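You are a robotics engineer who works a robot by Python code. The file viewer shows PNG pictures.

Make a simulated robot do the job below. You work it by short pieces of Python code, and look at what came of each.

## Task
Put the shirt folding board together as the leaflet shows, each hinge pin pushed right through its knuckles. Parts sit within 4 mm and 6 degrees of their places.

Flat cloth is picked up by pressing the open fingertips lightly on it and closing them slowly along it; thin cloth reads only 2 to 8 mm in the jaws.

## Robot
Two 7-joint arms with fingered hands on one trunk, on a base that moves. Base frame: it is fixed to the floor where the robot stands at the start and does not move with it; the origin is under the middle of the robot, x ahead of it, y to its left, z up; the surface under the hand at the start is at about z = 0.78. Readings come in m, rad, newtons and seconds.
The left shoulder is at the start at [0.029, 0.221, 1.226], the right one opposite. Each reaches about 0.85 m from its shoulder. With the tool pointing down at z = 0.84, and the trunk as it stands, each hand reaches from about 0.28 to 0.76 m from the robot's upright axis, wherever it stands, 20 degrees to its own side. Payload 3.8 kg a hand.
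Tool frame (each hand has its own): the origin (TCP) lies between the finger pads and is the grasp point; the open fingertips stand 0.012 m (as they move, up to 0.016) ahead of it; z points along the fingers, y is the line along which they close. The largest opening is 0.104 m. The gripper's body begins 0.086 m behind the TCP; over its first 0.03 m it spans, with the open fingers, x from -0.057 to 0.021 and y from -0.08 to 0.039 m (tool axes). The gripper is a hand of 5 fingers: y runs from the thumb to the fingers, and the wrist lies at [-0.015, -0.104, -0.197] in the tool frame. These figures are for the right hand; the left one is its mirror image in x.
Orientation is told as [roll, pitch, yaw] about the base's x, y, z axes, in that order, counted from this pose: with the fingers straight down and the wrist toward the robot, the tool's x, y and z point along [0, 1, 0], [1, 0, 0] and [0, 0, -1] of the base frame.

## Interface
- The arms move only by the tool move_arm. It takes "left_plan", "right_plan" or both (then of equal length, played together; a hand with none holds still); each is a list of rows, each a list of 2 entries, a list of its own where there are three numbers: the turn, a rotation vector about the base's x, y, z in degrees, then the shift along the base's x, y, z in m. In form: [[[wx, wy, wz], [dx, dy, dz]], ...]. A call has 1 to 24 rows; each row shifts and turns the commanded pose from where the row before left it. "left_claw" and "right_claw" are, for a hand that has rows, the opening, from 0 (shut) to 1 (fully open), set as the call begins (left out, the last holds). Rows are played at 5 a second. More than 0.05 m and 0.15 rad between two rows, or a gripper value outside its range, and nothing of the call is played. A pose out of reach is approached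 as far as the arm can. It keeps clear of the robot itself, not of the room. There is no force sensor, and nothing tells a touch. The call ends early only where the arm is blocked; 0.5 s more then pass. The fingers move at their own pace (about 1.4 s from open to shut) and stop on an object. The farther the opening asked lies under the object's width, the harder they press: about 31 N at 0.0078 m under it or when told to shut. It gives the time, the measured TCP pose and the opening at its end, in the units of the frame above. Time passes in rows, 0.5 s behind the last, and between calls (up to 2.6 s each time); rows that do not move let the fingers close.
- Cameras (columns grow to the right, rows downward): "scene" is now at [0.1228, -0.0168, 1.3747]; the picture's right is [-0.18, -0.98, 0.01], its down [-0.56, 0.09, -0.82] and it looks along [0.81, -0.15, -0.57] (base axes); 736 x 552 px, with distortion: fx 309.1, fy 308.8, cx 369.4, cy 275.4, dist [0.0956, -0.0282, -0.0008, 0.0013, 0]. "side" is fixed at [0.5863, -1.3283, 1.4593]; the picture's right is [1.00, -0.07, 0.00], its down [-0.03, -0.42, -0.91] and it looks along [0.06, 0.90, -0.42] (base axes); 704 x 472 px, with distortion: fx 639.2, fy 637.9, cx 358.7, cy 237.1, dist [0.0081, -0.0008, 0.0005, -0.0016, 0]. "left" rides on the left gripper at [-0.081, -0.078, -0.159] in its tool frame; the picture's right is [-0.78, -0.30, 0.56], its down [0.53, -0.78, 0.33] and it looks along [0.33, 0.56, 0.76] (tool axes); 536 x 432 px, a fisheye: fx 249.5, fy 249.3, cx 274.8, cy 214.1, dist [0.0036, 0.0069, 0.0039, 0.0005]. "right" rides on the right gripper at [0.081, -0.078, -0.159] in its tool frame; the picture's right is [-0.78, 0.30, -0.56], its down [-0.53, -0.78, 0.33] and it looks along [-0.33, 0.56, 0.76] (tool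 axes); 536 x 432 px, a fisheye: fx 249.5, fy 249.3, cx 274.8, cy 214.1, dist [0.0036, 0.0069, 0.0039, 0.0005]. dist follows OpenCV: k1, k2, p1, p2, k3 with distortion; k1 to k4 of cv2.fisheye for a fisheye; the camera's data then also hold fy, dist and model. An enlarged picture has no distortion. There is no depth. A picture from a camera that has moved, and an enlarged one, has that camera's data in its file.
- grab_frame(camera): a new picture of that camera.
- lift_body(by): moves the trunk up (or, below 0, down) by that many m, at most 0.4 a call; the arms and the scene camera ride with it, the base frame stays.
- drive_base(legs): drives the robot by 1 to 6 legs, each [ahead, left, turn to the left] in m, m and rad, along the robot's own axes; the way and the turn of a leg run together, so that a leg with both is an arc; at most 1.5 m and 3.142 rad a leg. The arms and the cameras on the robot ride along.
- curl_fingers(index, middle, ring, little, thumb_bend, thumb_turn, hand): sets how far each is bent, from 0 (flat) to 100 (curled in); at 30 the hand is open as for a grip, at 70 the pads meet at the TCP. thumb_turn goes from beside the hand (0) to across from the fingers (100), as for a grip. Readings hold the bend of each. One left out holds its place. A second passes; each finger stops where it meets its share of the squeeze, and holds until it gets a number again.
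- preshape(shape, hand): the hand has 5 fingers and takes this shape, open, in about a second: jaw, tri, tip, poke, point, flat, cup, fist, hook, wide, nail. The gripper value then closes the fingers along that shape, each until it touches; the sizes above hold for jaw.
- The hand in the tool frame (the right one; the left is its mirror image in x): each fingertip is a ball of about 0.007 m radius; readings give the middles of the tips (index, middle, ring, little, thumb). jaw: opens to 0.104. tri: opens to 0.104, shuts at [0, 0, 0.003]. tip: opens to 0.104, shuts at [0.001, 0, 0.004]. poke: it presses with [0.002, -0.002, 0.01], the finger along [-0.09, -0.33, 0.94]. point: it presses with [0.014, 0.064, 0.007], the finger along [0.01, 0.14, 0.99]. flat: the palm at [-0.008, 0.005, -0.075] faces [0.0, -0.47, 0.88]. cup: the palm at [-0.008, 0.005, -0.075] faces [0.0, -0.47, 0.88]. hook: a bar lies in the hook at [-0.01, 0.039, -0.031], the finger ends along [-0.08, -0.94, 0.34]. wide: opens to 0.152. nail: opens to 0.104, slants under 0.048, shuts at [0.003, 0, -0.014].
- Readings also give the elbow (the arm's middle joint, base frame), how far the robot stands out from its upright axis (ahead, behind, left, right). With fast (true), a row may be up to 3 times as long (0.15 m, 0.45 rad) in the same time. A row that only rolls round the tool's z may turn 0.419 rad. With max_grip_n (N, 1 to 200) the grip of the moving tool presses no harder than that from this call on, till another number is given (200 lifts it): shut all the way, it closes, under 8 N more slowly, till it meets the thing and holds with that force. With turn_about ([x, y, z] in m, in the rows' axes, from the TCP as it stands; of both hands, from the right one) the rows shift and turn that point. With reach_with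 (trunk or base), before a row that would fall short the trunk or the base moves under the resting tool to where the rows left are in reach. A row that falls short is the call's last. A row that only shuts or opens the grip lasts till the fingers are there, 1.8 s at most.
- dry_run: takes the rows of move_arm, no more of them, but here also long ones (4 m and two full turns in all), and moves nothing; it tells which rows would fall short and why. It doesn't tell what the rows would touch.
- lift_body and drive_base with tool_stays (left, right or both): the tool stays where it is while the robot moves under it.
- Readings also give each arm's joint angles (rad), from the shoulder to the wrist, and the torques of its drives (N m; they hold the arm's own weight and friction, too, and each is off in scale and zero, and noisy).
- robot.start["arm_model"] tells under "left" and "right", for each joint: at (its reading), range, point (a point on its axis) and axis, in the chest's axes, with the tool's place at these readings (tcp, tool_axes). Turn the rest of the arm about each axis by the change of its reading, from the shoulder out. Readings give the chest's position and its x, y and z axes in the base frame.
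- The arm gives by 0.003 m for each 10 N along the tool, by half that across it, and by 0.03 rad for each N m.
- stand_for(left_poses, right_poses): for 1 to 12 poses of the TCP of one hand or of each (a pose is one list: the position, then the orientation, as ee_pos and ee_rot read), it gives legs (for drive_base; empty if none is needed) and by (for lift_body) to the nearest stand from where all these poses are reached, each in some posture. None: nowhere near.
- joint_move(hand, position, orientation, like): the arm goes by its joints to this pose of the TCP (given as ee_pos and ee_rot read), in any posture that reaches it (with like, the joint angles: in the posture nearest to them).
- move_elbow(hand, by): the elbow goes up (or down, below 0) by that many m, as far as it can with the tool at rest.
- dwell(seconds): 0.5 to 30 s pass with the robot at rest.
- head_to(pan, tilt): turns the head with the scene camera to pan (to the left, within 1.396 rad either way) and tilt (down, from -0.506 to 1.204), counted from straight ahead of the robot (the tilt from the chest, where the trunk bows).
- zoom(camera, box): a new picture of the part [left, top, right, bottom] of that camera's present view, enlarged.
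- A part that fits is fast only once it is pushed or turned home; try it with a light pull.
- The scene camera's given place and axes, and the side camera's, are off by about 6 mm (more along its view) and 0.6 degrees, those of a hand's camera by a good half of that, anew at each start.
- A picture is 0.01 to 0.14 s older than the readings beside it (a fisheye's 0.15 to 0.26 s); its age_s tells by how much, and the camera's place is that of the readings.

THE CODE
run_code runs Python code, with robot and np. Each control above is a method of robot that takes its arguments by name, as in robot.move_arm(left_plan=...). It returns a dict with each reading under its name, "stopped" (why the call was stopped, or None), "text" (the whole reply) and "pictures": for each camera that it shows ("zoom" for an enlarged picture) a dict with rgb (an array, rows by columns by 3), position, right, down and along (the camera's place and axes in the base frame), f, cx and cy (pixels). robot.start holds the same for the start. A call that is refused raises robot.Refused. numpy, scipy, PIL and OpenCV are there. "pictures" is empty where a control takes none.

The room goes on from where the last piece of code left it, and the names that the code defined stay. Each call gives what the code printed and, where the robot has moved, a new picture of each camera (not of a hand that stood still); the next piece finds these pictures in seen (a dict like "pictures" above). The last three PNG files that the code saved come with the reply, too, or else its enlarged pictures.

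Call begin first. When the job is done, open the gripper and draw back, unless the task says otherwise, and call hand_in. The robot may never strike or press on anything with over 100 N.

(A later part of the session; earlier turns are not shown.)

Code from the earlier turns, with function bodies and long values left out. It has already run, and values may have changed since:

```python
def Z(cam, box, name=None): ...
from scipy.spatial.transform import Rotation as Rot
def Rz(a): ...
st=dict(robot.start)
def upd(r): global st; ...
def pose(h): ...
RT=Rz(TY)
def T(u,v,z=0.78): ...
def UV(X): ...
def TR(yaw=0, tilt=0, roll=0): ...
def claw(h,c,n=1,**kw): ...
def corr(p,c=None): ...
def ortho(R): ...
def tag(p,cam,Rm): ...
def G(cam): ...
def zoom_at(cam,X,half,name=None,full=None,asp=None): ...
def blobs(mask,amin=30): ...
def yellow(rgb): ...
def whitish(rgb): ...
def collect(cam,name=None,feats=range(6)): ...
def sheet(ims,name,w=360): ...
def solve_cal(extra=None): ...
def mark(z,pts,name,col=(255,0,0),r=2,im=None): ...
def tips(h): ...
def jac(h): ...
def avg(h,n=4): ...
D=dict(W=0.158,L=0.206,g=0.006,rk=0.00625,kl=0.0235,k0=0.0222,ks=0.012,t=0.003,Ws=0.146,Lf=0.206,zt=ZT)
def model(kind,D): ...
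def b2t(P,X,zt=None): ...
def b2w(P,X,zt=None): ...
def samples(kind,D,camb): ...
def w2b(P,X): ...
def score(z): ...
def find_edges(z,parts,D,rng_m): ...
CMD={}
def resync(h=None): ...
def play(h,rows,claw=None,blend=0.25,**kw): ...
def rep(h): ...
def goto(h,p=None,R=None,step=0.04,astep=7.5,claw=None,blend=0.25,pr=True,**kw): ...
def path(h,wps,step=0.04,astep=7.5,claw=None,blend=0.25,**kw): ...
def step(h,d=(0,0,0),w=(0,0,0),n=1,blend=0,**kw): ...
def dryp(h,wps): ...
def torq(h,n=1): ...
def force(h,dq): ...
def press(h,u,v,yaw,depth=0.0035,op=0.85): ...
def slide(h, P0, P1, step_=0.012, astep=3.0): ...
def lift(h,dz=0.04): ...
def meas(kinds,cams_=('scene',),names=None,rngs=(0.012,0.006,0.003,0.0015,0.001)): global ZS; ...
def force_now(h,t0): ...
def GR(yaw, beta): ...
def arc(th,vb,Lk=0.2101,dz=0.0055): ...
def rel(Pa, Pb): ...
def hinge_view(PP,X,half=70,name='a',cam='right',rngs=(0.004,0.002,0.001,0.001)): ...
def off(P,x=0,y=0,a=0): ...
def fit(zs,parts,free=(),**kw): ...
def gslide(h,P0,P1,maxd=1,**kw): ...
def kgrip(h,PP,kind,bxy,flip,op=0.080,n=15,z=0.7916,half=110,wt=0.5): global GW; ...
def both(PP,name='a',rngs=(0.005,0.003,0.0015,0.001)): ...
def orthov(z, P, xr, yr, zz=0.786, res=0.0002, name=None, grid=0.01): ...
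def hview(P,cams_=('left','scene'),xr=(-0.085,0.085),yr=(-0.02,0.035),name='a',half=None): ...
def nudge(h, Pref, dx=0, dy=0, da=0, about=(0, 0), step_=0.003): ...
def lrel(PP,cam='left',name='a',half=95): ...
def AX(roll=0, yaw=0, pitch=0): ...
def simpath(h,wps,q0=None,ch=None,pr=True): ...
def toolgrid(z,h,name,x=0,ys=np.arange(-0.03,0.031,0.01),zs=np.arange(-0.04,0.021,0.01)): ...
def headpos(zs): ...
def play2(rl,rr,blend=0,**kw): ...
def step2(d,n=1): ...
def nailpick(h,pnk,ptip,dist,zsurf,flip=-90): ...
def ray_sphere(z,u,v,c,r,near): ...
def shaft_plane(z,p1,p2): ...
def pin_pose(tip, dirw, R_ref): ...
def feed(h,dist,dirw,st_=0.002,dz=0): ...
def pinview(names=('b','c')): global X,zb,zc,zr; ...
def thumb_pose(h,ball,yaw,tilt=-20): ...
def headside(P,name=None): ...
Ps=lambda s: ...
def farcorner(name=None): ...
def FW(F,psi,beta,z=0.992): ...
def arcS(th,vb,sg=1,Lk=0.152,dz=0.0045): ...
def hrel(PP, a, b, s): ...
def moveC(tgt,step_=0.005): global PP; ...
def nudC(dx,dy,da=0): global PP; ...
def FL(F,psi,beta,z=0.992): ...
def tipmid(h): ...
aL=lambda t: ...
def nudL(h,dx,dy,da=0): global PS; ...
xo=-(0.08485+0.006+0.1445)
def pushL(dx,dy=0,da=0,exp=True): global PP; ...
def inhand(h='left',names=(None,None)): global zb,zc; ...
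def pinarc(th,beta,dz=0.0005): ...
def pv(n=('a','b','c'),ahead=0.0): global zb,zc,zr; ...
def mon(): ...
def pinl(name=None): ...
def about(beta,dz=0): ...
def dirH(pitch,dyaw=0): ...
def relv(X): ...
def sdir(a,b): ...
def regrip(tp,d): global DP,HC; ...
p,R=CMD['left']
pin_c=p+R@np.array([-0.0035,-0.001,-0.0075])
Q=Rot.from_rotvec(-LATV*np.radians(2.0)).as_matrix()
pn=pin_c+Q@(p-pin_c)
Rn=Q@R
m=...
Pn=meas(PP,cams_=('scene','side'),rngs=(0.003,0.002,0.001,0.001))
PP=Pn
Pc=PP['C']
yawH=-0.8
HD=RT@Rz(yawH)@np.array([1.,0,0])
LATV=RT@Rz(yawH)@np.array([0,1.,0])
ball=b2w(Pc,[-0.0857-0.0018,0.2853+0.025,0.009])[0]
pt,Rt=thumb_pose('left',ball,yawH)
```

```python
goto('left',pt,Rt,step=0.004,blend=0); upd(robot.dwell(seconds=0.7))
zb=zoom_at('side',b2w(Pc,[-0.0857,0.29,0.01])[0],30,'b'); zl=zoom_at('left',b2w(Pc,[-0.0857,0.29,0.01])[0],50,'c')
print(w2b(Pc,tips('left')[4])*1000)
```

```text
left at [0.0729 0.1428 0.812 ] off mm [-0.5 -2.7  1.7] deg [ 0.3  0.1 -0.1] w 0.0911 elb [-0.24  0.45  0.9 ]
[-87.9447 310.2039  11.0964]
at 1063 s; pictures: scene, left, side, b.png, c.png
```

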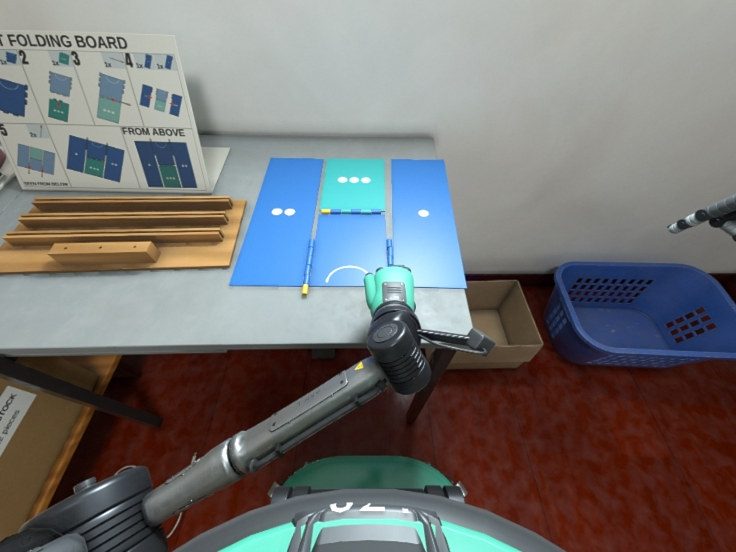

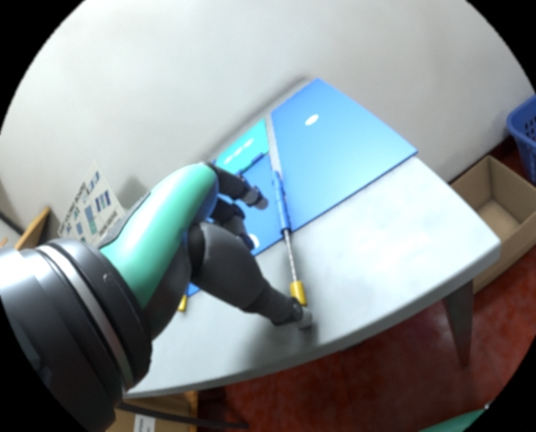

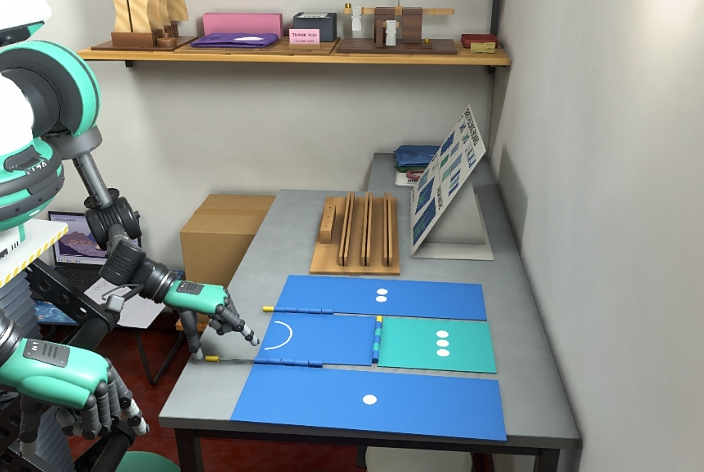

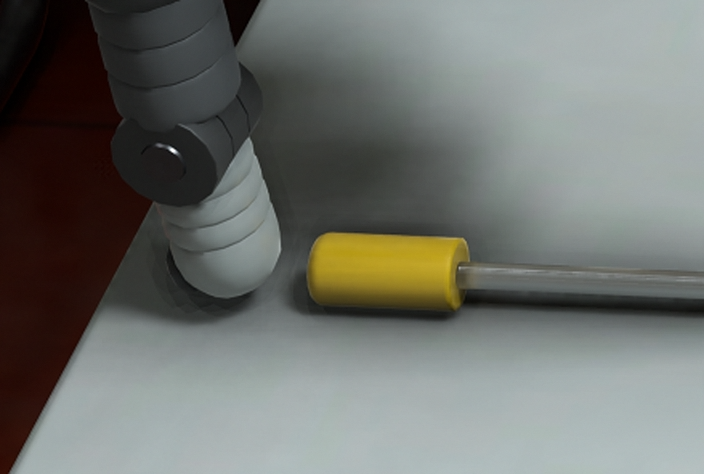

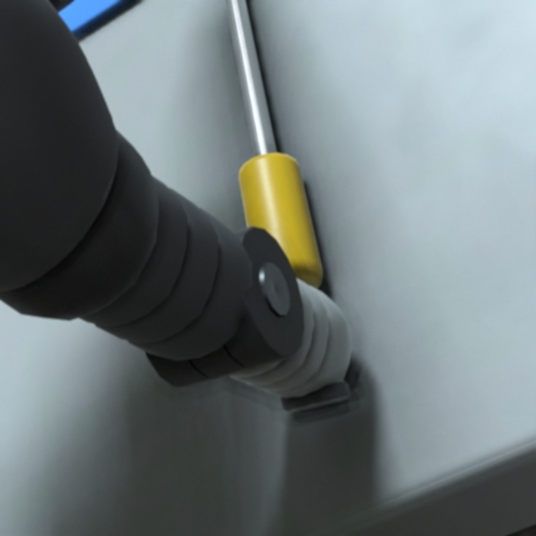

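```python
goto('left',CMD['left'][0]+[0,0,-0.0007],step=0.001,blend=0,pr=False)
for d in (0.008,0.008,0.008,0.004,0.004,0.004):
    feed('left',d,HD,st_=0.002); m=mon(); print('head',headside(Pc).round(1))
    if m>1.5: break
pv(('a','b','c'))
```

```text
left at [0.0824 0.1433 0.8118] off mm [ 1.  -2.   2.2] deg [ 0.3  0.1 -0.1] w 0.0911 elb [-0.24  0.45  0.9 ]
{'C': [0.3339, 0.232, -180.1976], 'F': [0.3347, 0.232, -181.1179], 'R': [0.333, 0.229, -181.0949], 'L': [0.3357, 0.2268, -181.7769]} {} n [[144, 156, 250, 235]] med 0.2
   moved {'C': array([ 0.1, -0.1]), 'F': array([ 0.2, -0. ]), 'R': array([ 0.2, -0. ]), 'L': array([ 0.1, -0. ])}
head [-86.2 280.5   5.8]
left at [0.0897 0.1439 0.811 ] off mm [ 0.3 -1.3  1.4] deg [ 0.3  0.1 -0.1] w 0.0911 elb [-0.23  0.45  0.9 ]
{'C': [0.3339, 0.232, -180.2056], 'F': [0.3347, 0.232, -181.1195], 'R': [0.333, 0.229, -181.0918], 'L': [0.3357, 0.2268, -181.7754]} {} n [[137, 156, 250, 237]] med 0.2
   moved {'C': array([ 0.1, -0.1]), 'F': array([ 0.2, -0. ]), 'R': array([ 0.2, -0. ]), 'L': array([ 0.1, -0. ])}
head [-86.  272.7   5.8]
left at [0.098  0.145  0.8108] off mm [ 0.7 -0.1  1.2] deg [ 0.3  0.1 -0.1] w 0.0911 elb [-0.23  0.44  0.91]
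{'C': [0.3339, 0.232, -180.21], 'F': [0.3347, 0.232, -181.1113], 'R': [0.333, 0.229, -181.0935], 'L': [0.3357, 0.2268, -181.7747]} {} n [[136, 157, 250, 236]] med 0.21
   moved {'C': array([ 0.1, -0.1]), 'F': array([ 0.1, -0. ]), 'R': array([ 0.2, -0. ]), 'L': array([ 0.1, -0. ])}
head [-85.7 265.    5.8]
left at [0.1027 0.144  0.8114] off mm [ 1.3 -1.   1.8] deg [ 0.3  0.1 -0.1] w 0.0911 elb [-0.23  0.44  0.91]
{'C': [0.3339, 0.232, -180.2069], 'F': [0.3347, 0.232, -181.1194], 'R': [0.333, 0.229, -181.0947], 'L': [0.3357, 0.2268, -181.7727]} {} n [[133, 156, 250, 237]] med 0.2
   moved {'C': array([ 0.1, -0.1]), 'F': array([ 0.2, -0. ]), 'R': array([ 0.2, -0. ]), 'L': array([0.1, 0. ])}
head [-85.5 260.3   5.8]
left at [0.1073 0.1451 0.8122] off mm [1.9 0.1 2.6] deg [ 0.3  0.1 -0.1] w 0.0911 elb [-0.22  0.44  0.91]
{'C': [0.3339, 0.2319, -180.2037], 'F': [0.3347, 0.232, -181.1085], 'R': [0.333, 0.229, -181.0926], 'L': [0.3357, 0.2268, -181.7863]} {} n [[132, 154, 250, 237]] med 0.2
   moved {'C': array([ 0.1, -0.1]), 'F': array([ 0.1, -0. ]), 'R': array([ 0.2, -0. ]), 'L': array([ 0.1, -0. ])}
head [-84.9 256.6   5.8]
left at [0.1121 0.1429 0.8109] off mm [ 2.7 -2.   1.3] deg [ 0.3  0.1 -0.1] w 0.0911 elb [-0.22  0.44  0.91]
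{'C': [0.3339, 0.2319, -180.2084], 'F': [0.3347, 0.232, -181.1123], 'R': [0.333, 0.229, -181.0935], 'L': [0.3357, 0.2268, -181.7842]} {} n [[134, 154, 250, 237]] med 0.2
   moved {'C': array([ 0.1, -0.1]), 'F': array([ 0.1, -0. ]), 'R': array([ 0.2, -0. ]), 'L': array([ 0.2, -0. ])}
head [-84.8 252.1   5.8]
at 1073 s; pictures: scene, left, side, a.png, b.png, c.png
```

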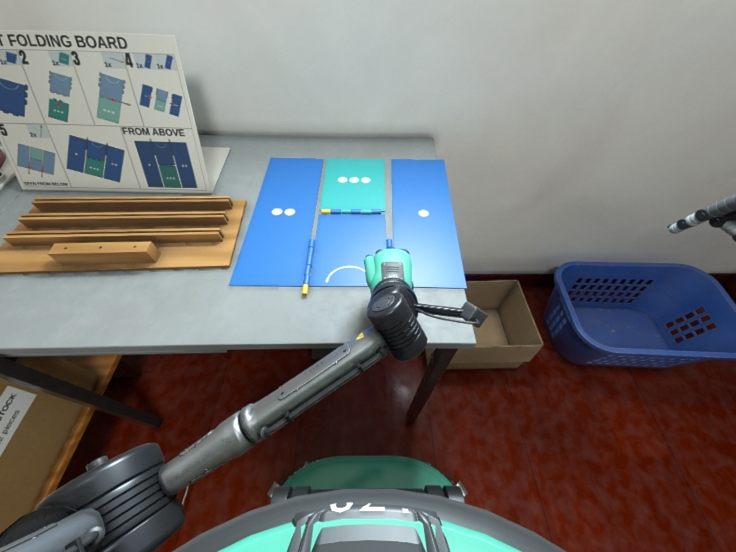

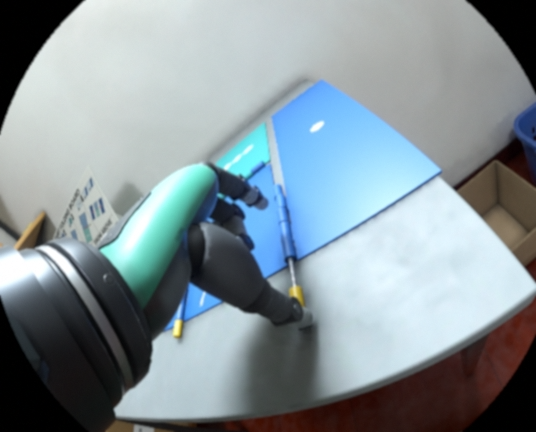

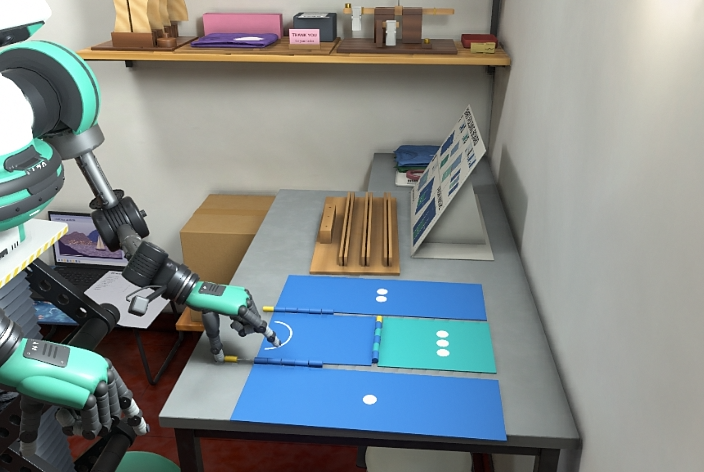

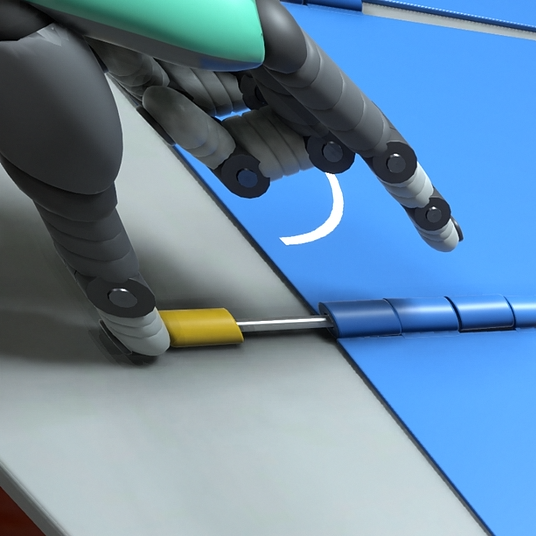

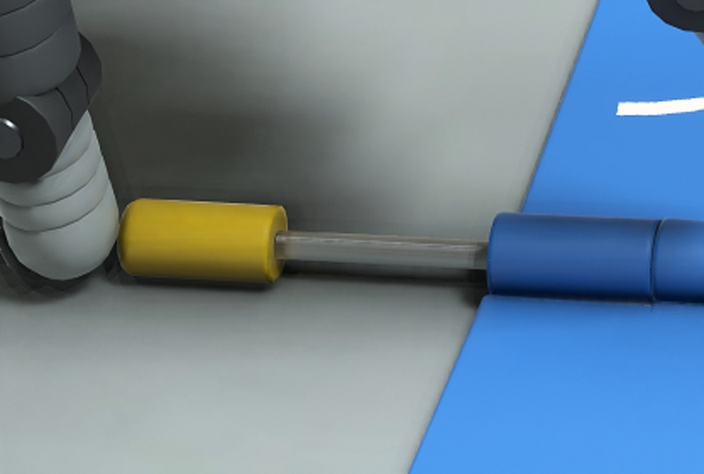

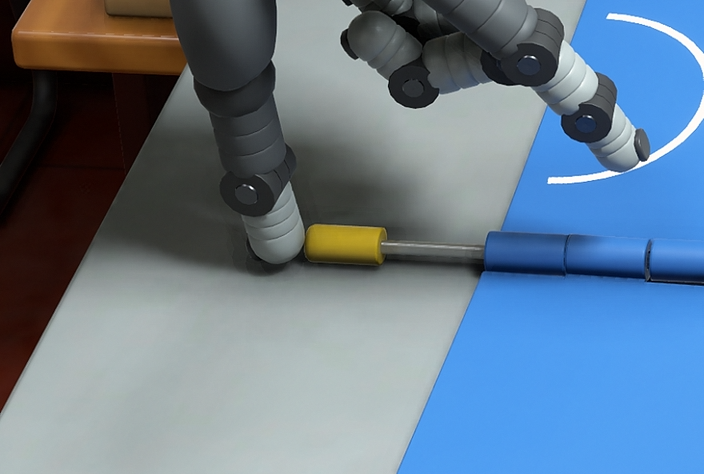

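```python
for d in (0.007,0.005,0.005,0.005,0.005):
    feed('left',d,HD,st_=0.002); m=mon(); hy=headside(Pc); print('head',hy.round(1))
    if m>1.5 or hy[1]<227: break
pv(('a','b','c'))
```

```text
left at [0.1181 0.1434 0.8112] off mm [ 1.7 -1.5  1.6] deg [ 0.3  0.1 -0.1] w 0.0911 elb [-0.22  0.44  0.91]
{'C': [0.3339, 0.2319, -180.2031], 'F': [0.3347, 0.232, -181.1173], 'R': [0.333, 0.229, -181.0927], 'L': [0.3357, 0.2268, -181.7853]} {} n [[133, 156, 250, 237]] med 0.2
   moved {'C': array([ 0.1, -0. ]), 'F': array([ 0.2, -0. ]), 'R': array([ 0.2, -0. ]), 'L': array([ 0.2, -0. ])}
head [-84.8 246.4   5.8]
left at [0.1213 0.1436 0.8102] off mm [-0.1 -1.1  0.6] deg [ 0.3  0.1 -0.1] w 0.0912 elb [-0.22  0.44  0.91]
{'C': [0.3339, 0.232, -180.2029], 'F': [0.3347, 0.232, -181.113], 'R': [0.333, 0.229, -181.0956], 'L': [0.3357, 0.2268, -181.7867]} {} n [[133, 155, 250, 237]] med 0.2
   moved {'C': array([ 0.1, -0. ]), 'F': array([ 0.1, -0. ]), 'R': array([ 0.2, -0. ]), 'L': array([ 0.2, -0. ])}
head [-84.8 241.8   5.8]
left at [0.1268 0.1429 0.8111] off mm [ 0.4 -1.8  1.5] deg [ 0.3  0.1 -0.1] w 0.0921 elb [-0.22  0.43  0.91]
{'C': [0.334, 0.2319, -180.2223], 'F': [0.3347, 0.232, -181.0953], 'R': [0.333, 0.229, -181.0936], 'L': [0.3358, 0.2268, -181.7925]} {} n [[132, 154, 250, 237]] med 0.2
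   moved {'C': array([ 0.1, -0.1]), 'F': array([ 0., -0.]), 'R': array([ 0.2, -0. ]), 'L': array([ 0.2, -0.1])}
head [-84.5 236.4   5.8]
left at [0.1324 0.143  0.8114] off mm [ 1.  -1.6  1.8] deg [ 0.3  0.2 -0.1] w 0.0913 elb [-0.21  0.43  0.91]
{'C': [0.3343, 0.2313, -180.3949], 'F': [0.3349, 0.2319, -181.0369], 'R': [0.3337, 0.229, -181.0214], 'L': [0.3358, 0.2272, -181.7043]} {} n [[119, 155, 245, 241]] med 0.2
   moved {'C': array([-0. , -0.8]), 'F': array([-0.2, -0.1]), 'R': array([-0. , -0.6]), 'L': array([ 0.4, -0.2])}
head [-84.9 231.9   5.8]
left at [0.1365 0.1418 0.81  ] off mm [ 0.1 -2.8  0.4] deg [ 0.3  0.1 -0.1] w 0.091 elb [-0.2   0.43  0.91]
{'C': [0.3344, 0.2311, -180.4533], 'F': [0.3349, 0.2319, -181.0252], 'R': [0.3338, 0.229, -181.0095], 'L': [0.3358, 0.2272, -181.6999]} {} n [[119, 156, 246, 239]] med 0.2
   moved {'C': array([-0.1, -0.9]), 'F': array([-0.2, -0. ]), 'R': array([-0.1, -0.7]), 'L': array([ 0.4, -0.2])}
head [-84.4 226.9   5.8]
at 1080 s; pictures: scene, left, side, a.png, b.png, c.png
```

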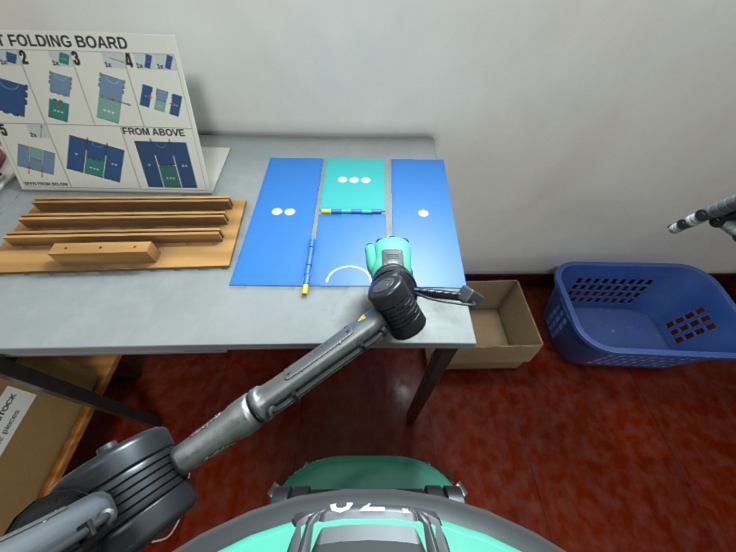

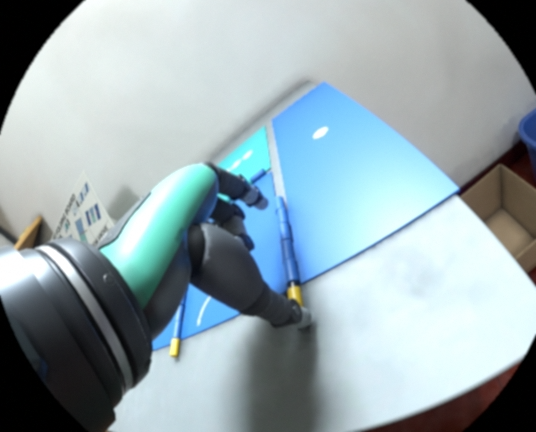

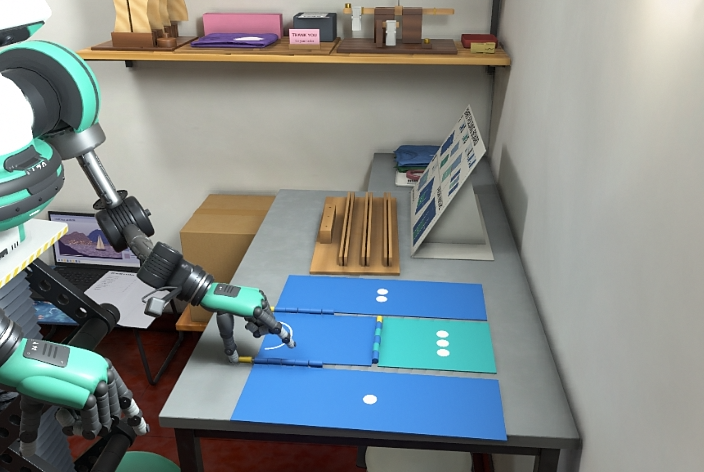

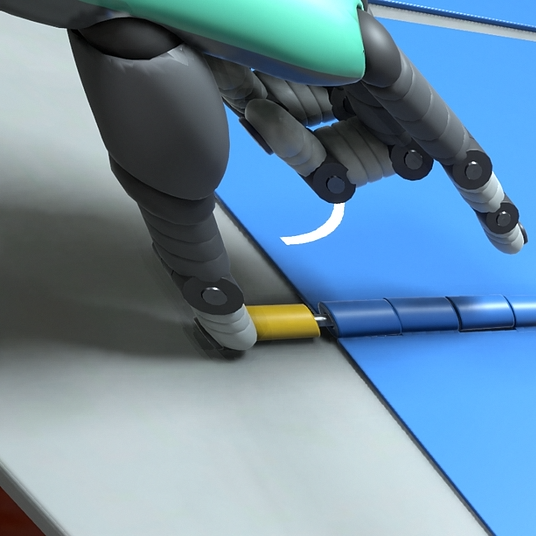

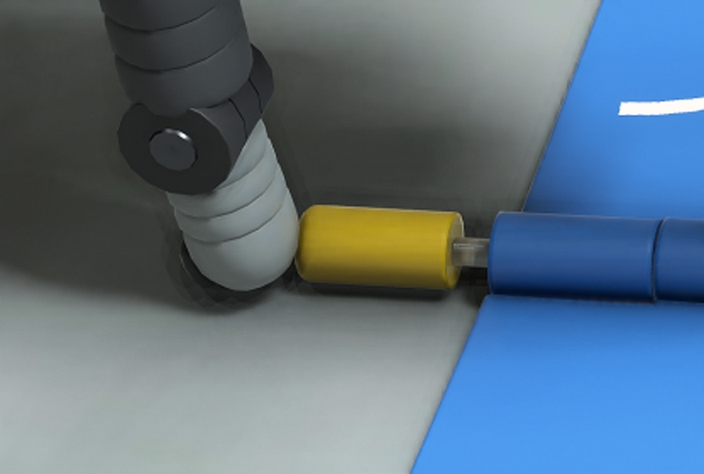

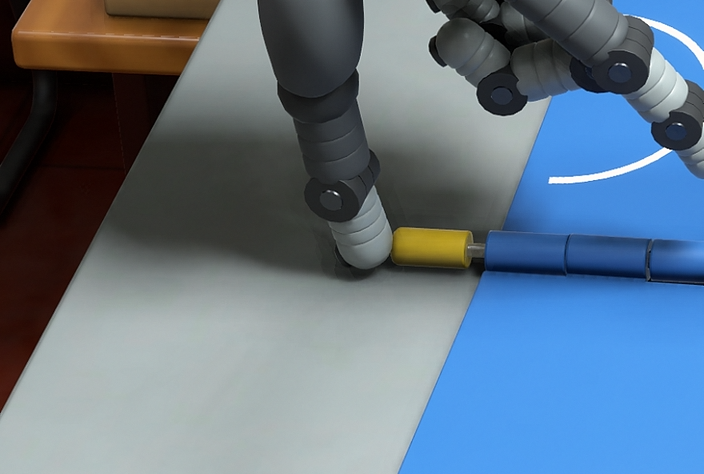

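```python
PM=meas(PP,cams_=('side',),rngs=(0.003,0.002,0.001,0.001))
feed('left',0.003,HD,st_=0.001); m=mon(); print('head',headside(Pc).round(1))
for i in range(6):
    if m>0.6: break
    feed('left',0.0012,HD,st_=0.0012); m=mon(); hy=headside(Pc); print('head',hy.round(1))
pv(('a','b'))
```

```text
{'C': [0.3344, 0.2311, -180.4389], 'F': [0.3348, 0.2318, -181.0355], 'R': [0.3338, 0.2288, -181.0072], 'L': [0.3358, 0.2271, -181.7123]} {} n [[124, 152, 251, 241]] med 0.19
left at [0.14   0.1426 0.8121] off mm [ 0.6 -1.9  2.5] deg [ 0.3  0.1 -0.1] w 0.0914 elb [-0.2   0.43  0.92]
{'C': [0.3344, 0.2311, -180.4916], 'F': [0.3349, 0.2318, -181.0252], 'R': [0.3338, 0.229, -181.0183], 'L': [0.3358, 0.2272, -181.7047]} {} n [[114, 152, 252, 236]] med 0.2
   moved {'C': array([ 0.2, -0.1]), 'F': array([ 0., -0.]), 'R': array([ 0.2, -0. ]), 'L': array([0.1, 0. ])}
head [-84.7 223.6   5.8]
left at [0.1411 0.1422 0.811 ] off mm [ 0.5 -2.3  1.4] deg [ 0.3  0.1 -0.1] w 0.09 elb [-0.2   0.43  0.91]
{'C': [0.3344, 0.231, -180.5033], 'F': [0.3349, 0.2318, -181.0275], 'R': [0.3338, 0.229, -181.0143], 'L': [0.3358, 0.2272, -181.7035]} {} n [[116, 152, 252, 236]] med 0.2
   moved {'C': array([ 0.2, -0.1]), 'F': array([ 0., -0.]), 'R': array([ 0.2, -0. ]), 'L': array([0.1, 0. ])}
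head [-84.2 223.5   5.8]
left at [0.1429 0.1405 0.8098] off mm [ 1.2 -4.   0.2] deg [ 0.3  0.2 -0.1] w 0.0895 elb [-0.2   0.43  0.91]
{'C': [0.3355, 0.2315, -180.4267], 'F': [0.3357, 0.2317, -180.7989], 'R': [0.3348, 0.2291, -180.9445], 'L': [0.3366, 0.2277, -181.5969]} {} n [[115, 151, 254, 233]] med 0.2
   moved {'C': array([ 0.4, -1.1]), 'F': array([-0.7, -0.5]), 'R': array([ 0.2, -0.9]), 'L': array([ 0.3, -0.9])}
head [-84.5 220.1   5.8]
at 1084 s; pictures: scene, left, side, a.png, b.png
```

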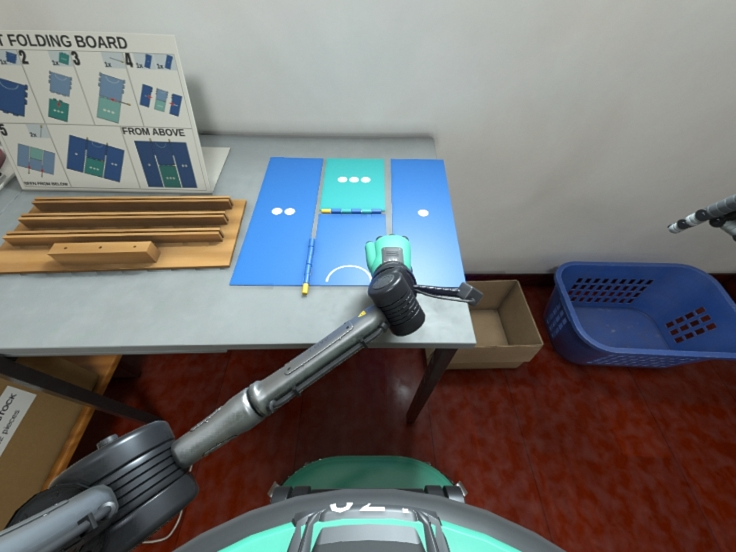

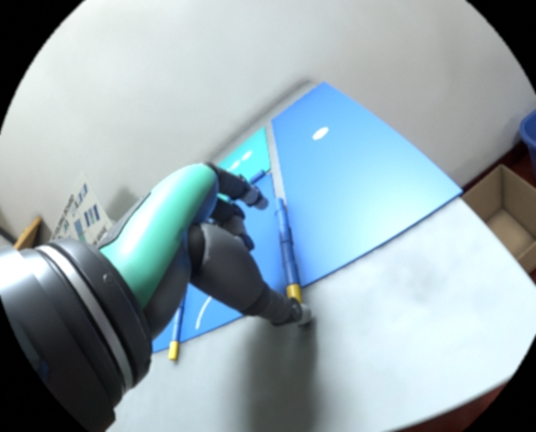

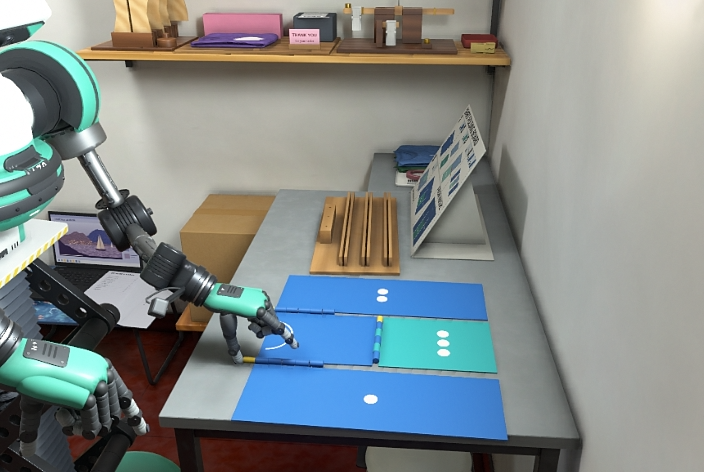

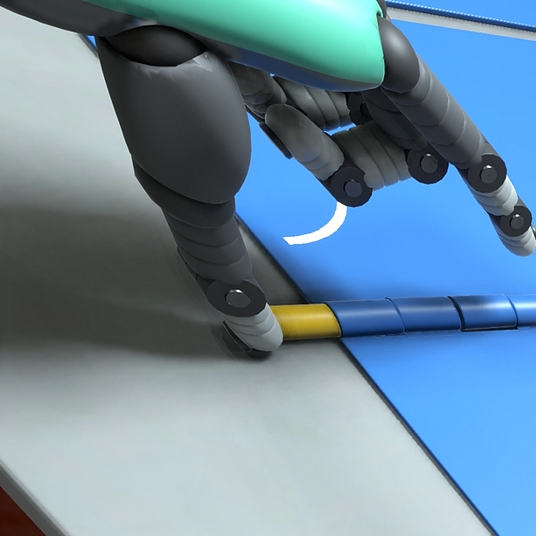

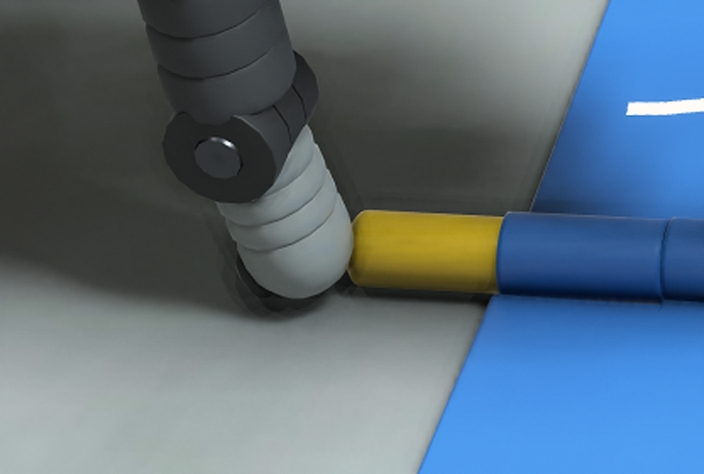

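```python
feed('left',-0.010,HD,st_=0.003); lift('left',0.07)
goto('left',T(0.0,0.42,0.96),TR(0))
upd(robot.dwell(seconds=1.0))
Pn=meas(PP,cams_=('scene','side'),rngs=(0.003,0.002,0.001,0.001)); PP=Pn; Pc=PP['C']
hrel(PP,'C','L',-1); hrel(PP,'C','R',1)
for k in 'FRL': print(k,(w2b(Pc,b2w(PP[k],[0,0,0])[0])*1000).round(2),round(PP[k][2]-Pc[2],2))
zs=zoom_at('scene',b2w(Pc,[0,0.02,0])[0],125,'a')
zb=zoom_at('side',b2w(Pc,[0,0.11,0])[0],80,'b')
f=G('scene'); zl=Z('scene',[0,25,215,200],'c')
```

```text
left at [0.1316 0.1429 0.8105] off mm [-0.2 -1.7  0.9] deg [ 0.2  0.1 -0.1] w 0.0919 elb [-0.21  0.44  0.91]
!! ['left hand out of reach, approached as far as the arm can: row 6 (row 6: joint 4 at its end (1 is at the shoulder); short by 0.035 m and 0.035 rad)'] None
Traceback (most recent call last):
  File "code218", line 2, in <module>
    goto('left',T(0.0,0.42,0.96),TR(0))
    ~~~~^^^^^^^^^^^^^^^^^^^^^^^^^^^^^^^
  File "code26", line 27, in goto
    r=play(h,rows_between(p0,Ra,p,R,step,astep),claw,blend,**kw)
  File "code26", line 17, in play
    print('!!',bad,r.get('stopped')); resync(h); raise RuntimeError('move ended short')
                                                 ^^^^^^^^^^^^^^^^^^^^^^^^^^^^^^^^^^^^^^
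RuntimeError: move ended short
at 1089 s; pictures: scene, left, side
```

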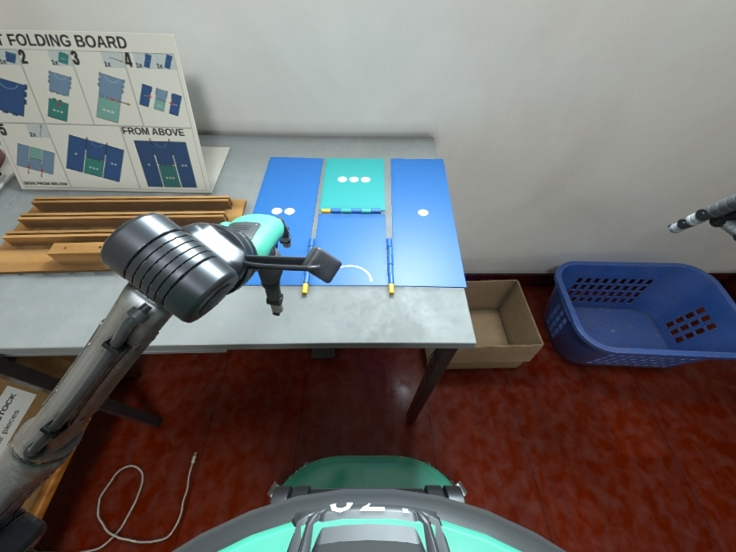

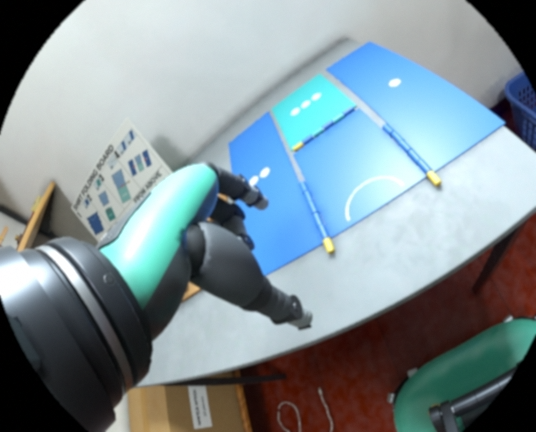

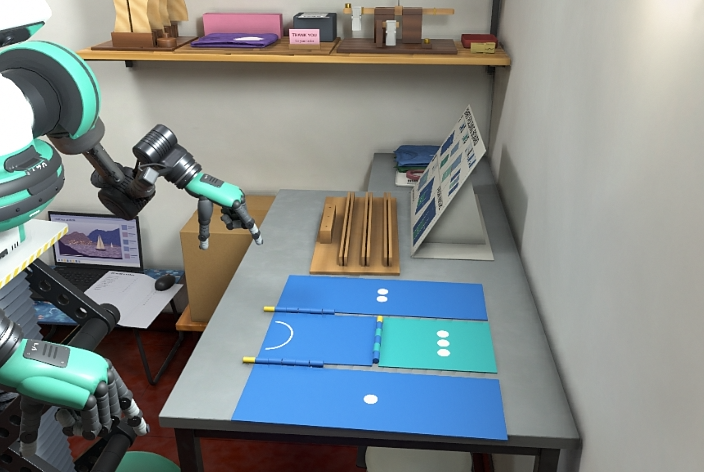

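```python
print(UV(pose('left')[0]))
goto('left',T(0.07,0.40,0.95),TR(10))
goto('left',T(0.0,0.66,0.95),TR(35))
upd(robot.dwell(seconds=1.0))
Pn=meas(PP,cams_=('scene','side'),rngs=(0.003,0.002,0.001,0.001)); PP=Pn; Pc=PP['C']
hrel(PP,'C','L',-1); hrel(PP,'C','R',1)
for k in 'FRL': print(k,(w2b(Pc,b2w(PP[k],[0,0,0])[0])*1000).round(2),round(PP[k][2]-Pc[2],2))
zs=zoom_at('scene',b2w(Pc,[0,0.11,0])[0],70,'a')
zb=zoom_at('side',b2w(Pc,[0,0.11,0])[0],80,'b')
zl=Z('scene',[0,25,215,200],'c')
```

```text
[0.0479 0.3195 0.93  ]
left at [0.0685 0.4002 0.95  ] off mm [-1.2  0.2  0. ] deg [-0.2  0.   0.1] w 0.0919 elb [-0.23  0.57  0.94]
left at [0.0023 0.6588 0.9515] off mm [ 1.7 -0.9  1.1] deg [-0.1 -0.  -0. ] w 0.0919 elb [-0.35  0.58  0.95]
{'C': [0.3353, 0.2314, -180.3893], 'F': [0.3356, 0.2313, -181.0488], 'R': [0.334, 0.2287, -181.1819], 'L': [0.3369, 0.2273, -181.7457]} {} n [[133, 188, 250, 294], [131, 149, 254, 243]] med 0.24
  L in C: dx neck 0.66 dx inner -1.61 dy 0.32 da -1.36
  R in C: dx neck 0.09 dx inner -1.24 dy 0.02 da -0.79
F [-0.06 -0.31 -0.  ] -0.66
R [-2.65  1.21 -0.  ] -0.79
L [-4.06 -1.65 -0.  ] -1.36
at 1093 s; pictures: scene, left, side, a.png, b.png, c.png
```

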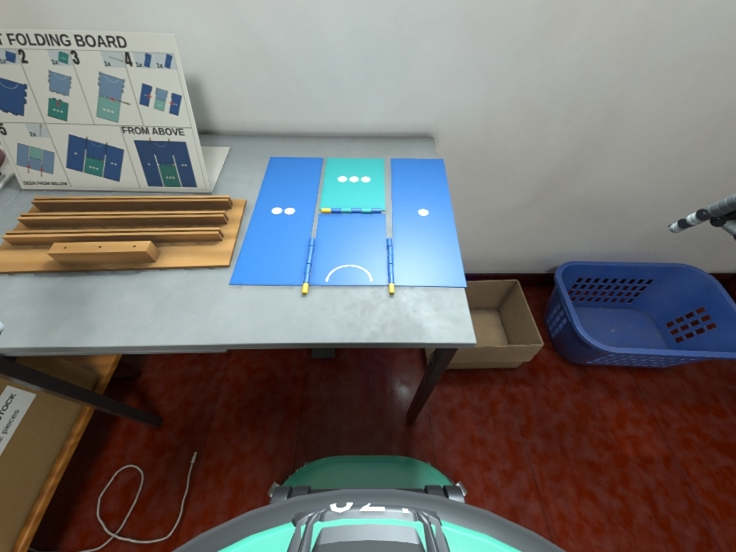

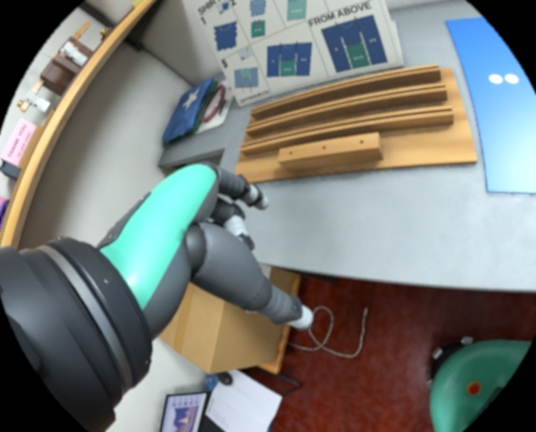

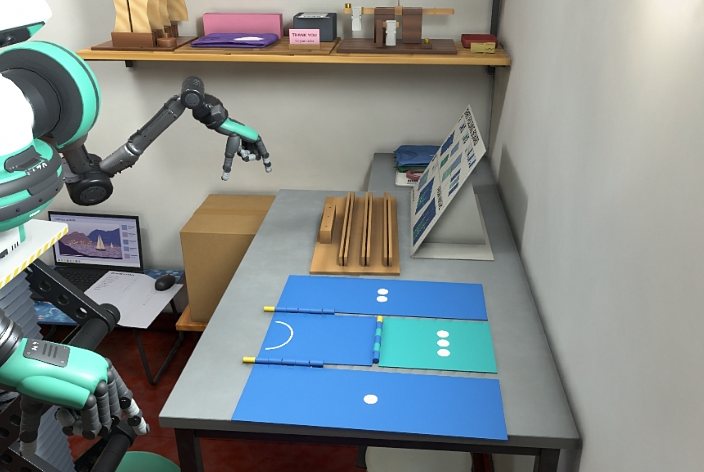

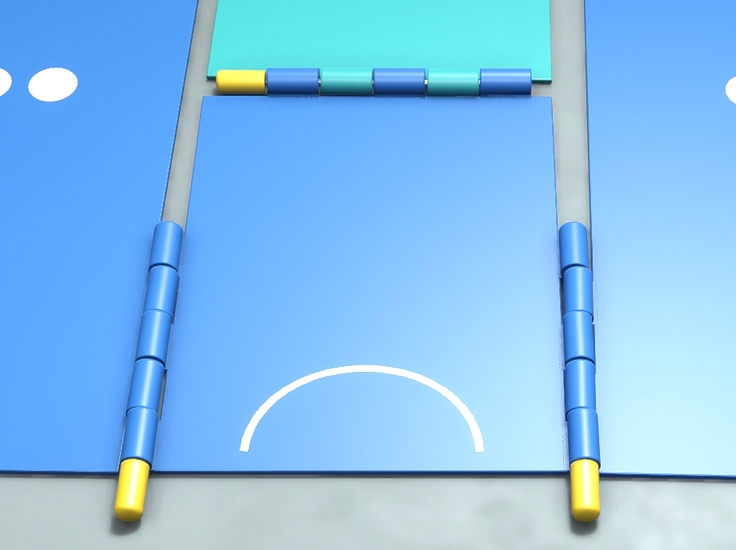

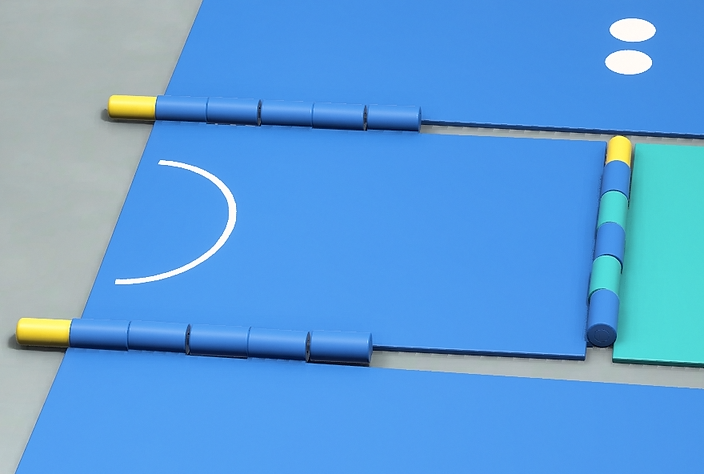

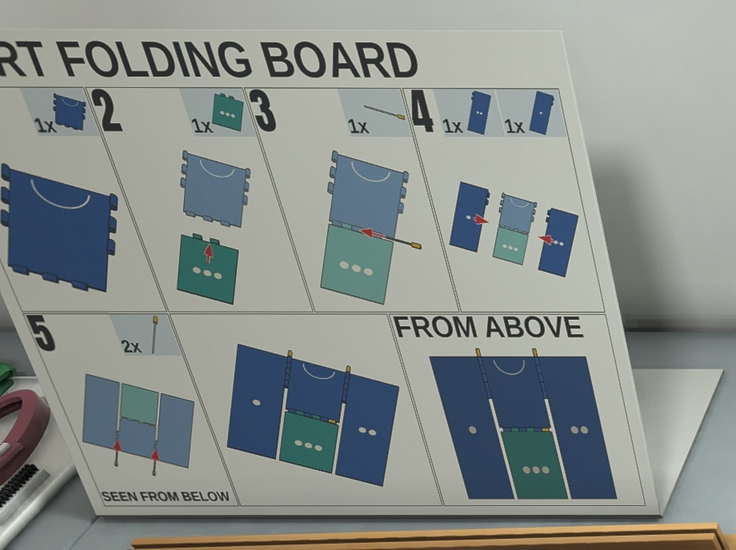

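```python
print(D,xo)
def centre_off(PP):
    for k in 'FRL':
        m=model(k,D)[0]; c=np.array([np.mean(m[:2]),np.mean(m[2:]),0])
        o=(w2b(PP['C'],b2w(PP[k],c)[0])-c)*1000
        print('  ',k,'centre',(c[:2]*1000).round(0),'off mm',o[:2].round(2),'|%.1f|'%np.hypot(*o[:2]),'angle %.2f'%(PP[k][2]-PP['C'][2]))
centre_off(PP)
hview(Pc,cams_=('scene','side'),xr=(-0.11,0.11),yr=(-0.03,0.03),name='a')
```

```text
{'W': 0.1577, 'L': 0.2041, 'g': 0.006, 'rk': 0.006, 'kl': 0.0231, 'k0': 0.021, 'ks': 0.0118, 't': 0.003, 'Ws': 0.1445, 'Lf': 0.2041, 'zt': 0.78} -0.23535
   F centre [   0. -108.] off mm [-1.3 -0.3] |1.3| angle -0.66
   R centre [163.   0.] off mm [-2.66 -1.05] |2.9| angle -0.79
   L centre [-163.    0.] off mm [-4.01  2.21] |4.6| angle -1.36
scene camera in board frame [-0.038  0.555  0.517]
side camera in board frame [-0.99  -0.041  0.678]
at 1093 s; pictures: a.png
```

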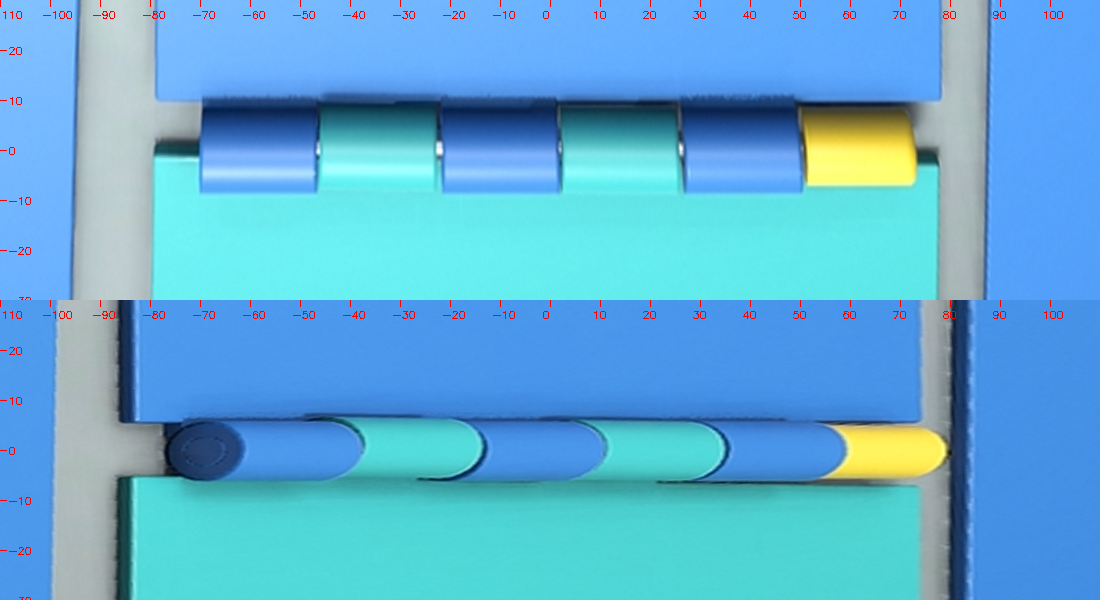

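```python
print(st['right_shape'],st['right_fingertips'])
Rr=TR(15)
edge=w2b(Pc,b2w(PP['L'],[xo,-0.03,0])[0]); print('edge',edge,UV(b2w(Pc,edge)[0]))
ball=b2w(Pc,[edge[0]-0.016,edge[1],0.0045])[0]
pr_=ball-Rr@np.array(st['right_fingertips'][0]); print(UV(pr_),UV(np.array(st['right_fingertips'])@Rr.T+pr_))
```

```text
tip [[-0.0006, 0.0563, 0.0035], [-0.0093, -0.0037, -0.0467], [-0.0255, -0.0069, -0.0557], [-0.0368, -0.0079, -0.0625], [0.0013, -0.0568, 0.0022]]
edge [-0.2401 -0.0261 -0.    ] [ 0.3597 -0.0088  0.78  ]
[ 0.3051 -0.0388  0.788 ] [[ 0.3596 -0.0248  0.7845]
 [ 0.3039 -0.0488  0.8347]
 [ 0.305  -0.0652  0.8437]
 [ 0.307  -0.0764  0.8505]
 [ 0.2499 -0.0523  0.7858]]
at 1093 s; pictures: none, as the robot has not moved
```

```python
dryp('right',[(T(0.28,-0.08,0.88),Rr),(pr_+[0,0,0.03],Rr),(pr_,Rr),(pr_+LATV*0.02,Rr)])
```

```text
every row is in reach
at 1093 s; pictures: scene, side
```

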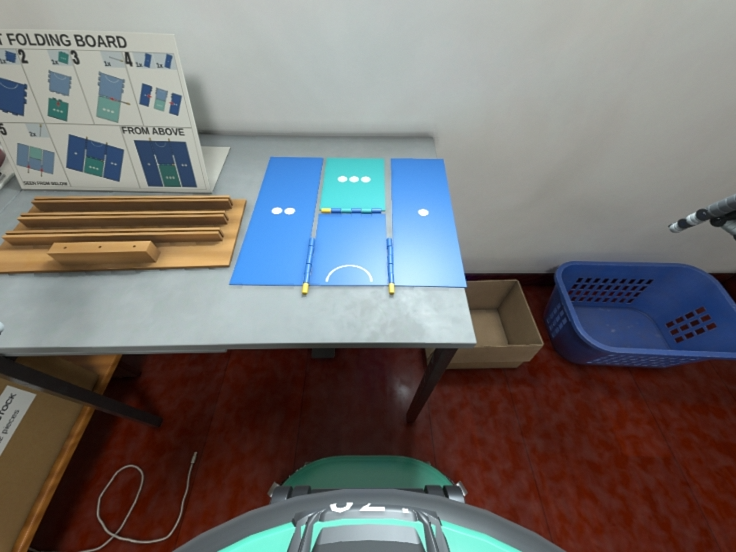

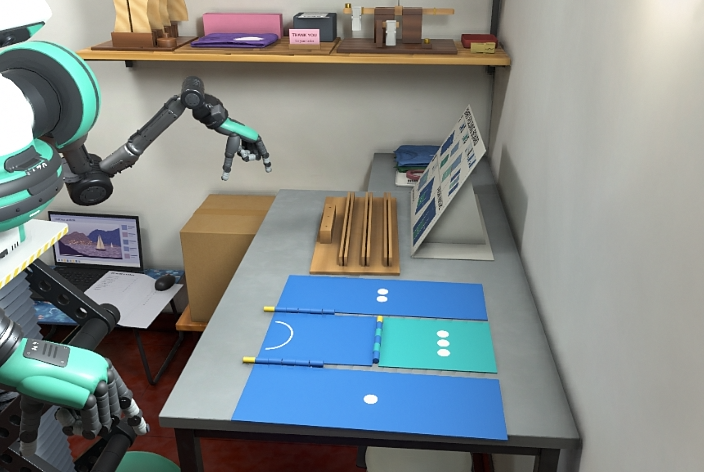

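```python
path('right',[(T(0.28,-0.08,0.88),Rr),(pr_+[0,0,0.03],Rr)]); goto('right',pr_,Rr,step=0.008); upd(robot.dwell(seconds=0.7))
zr=zoom_at('right',ball,40,'a'); zb=zoom_at('side',ball,45,'b')
Pn=meas(PP,cams_=('scene',),rngs=(0.003,0.002,0.001,0.001),names='c'); centre_off(Pn)
print(w2b(Pc,tips('right')[0])*1000)
```

```text
right at [ 0.3057 -0.038   0.8171] off mm [ 0.5  0.7 -0.7] deg [ 0.   0.2 -0.1] w 0.0935 elb [-0.12 -0.12  0.99]
right at [ 0.3054 -0.0391  0.7887] off mm [ 0.3 -0.2  0.5] deg [-0.1  0.  -0.2] w 0.0935 elb [-0.12 -0.12  0.98]
{'C': [0.3351, 0.2315, -180.4621], 'F': [0.3359, 0.2312, -181.0518], 'R': [0.3335, 0.2288, -181.2115], 'L': [0.3363, 0.2273, -181.7483]} {} n [[133, 189, 256, 288]] med 0.18
   F centre [   0. -108.] off mm [-1.45 -0.79] |1.7| angle -0.59
   R centre [163.   0.] off mm [-2.7  -0.54] |2.8| angle -0.75
   L centre [-163.    0.] off mm [-4.12  2.48] |4.8| angle -1.29
[-256.5233  -26.3915    5.1569]
at 1097 s; pictures: scene, right, side, a.png, b.png, c.png
```

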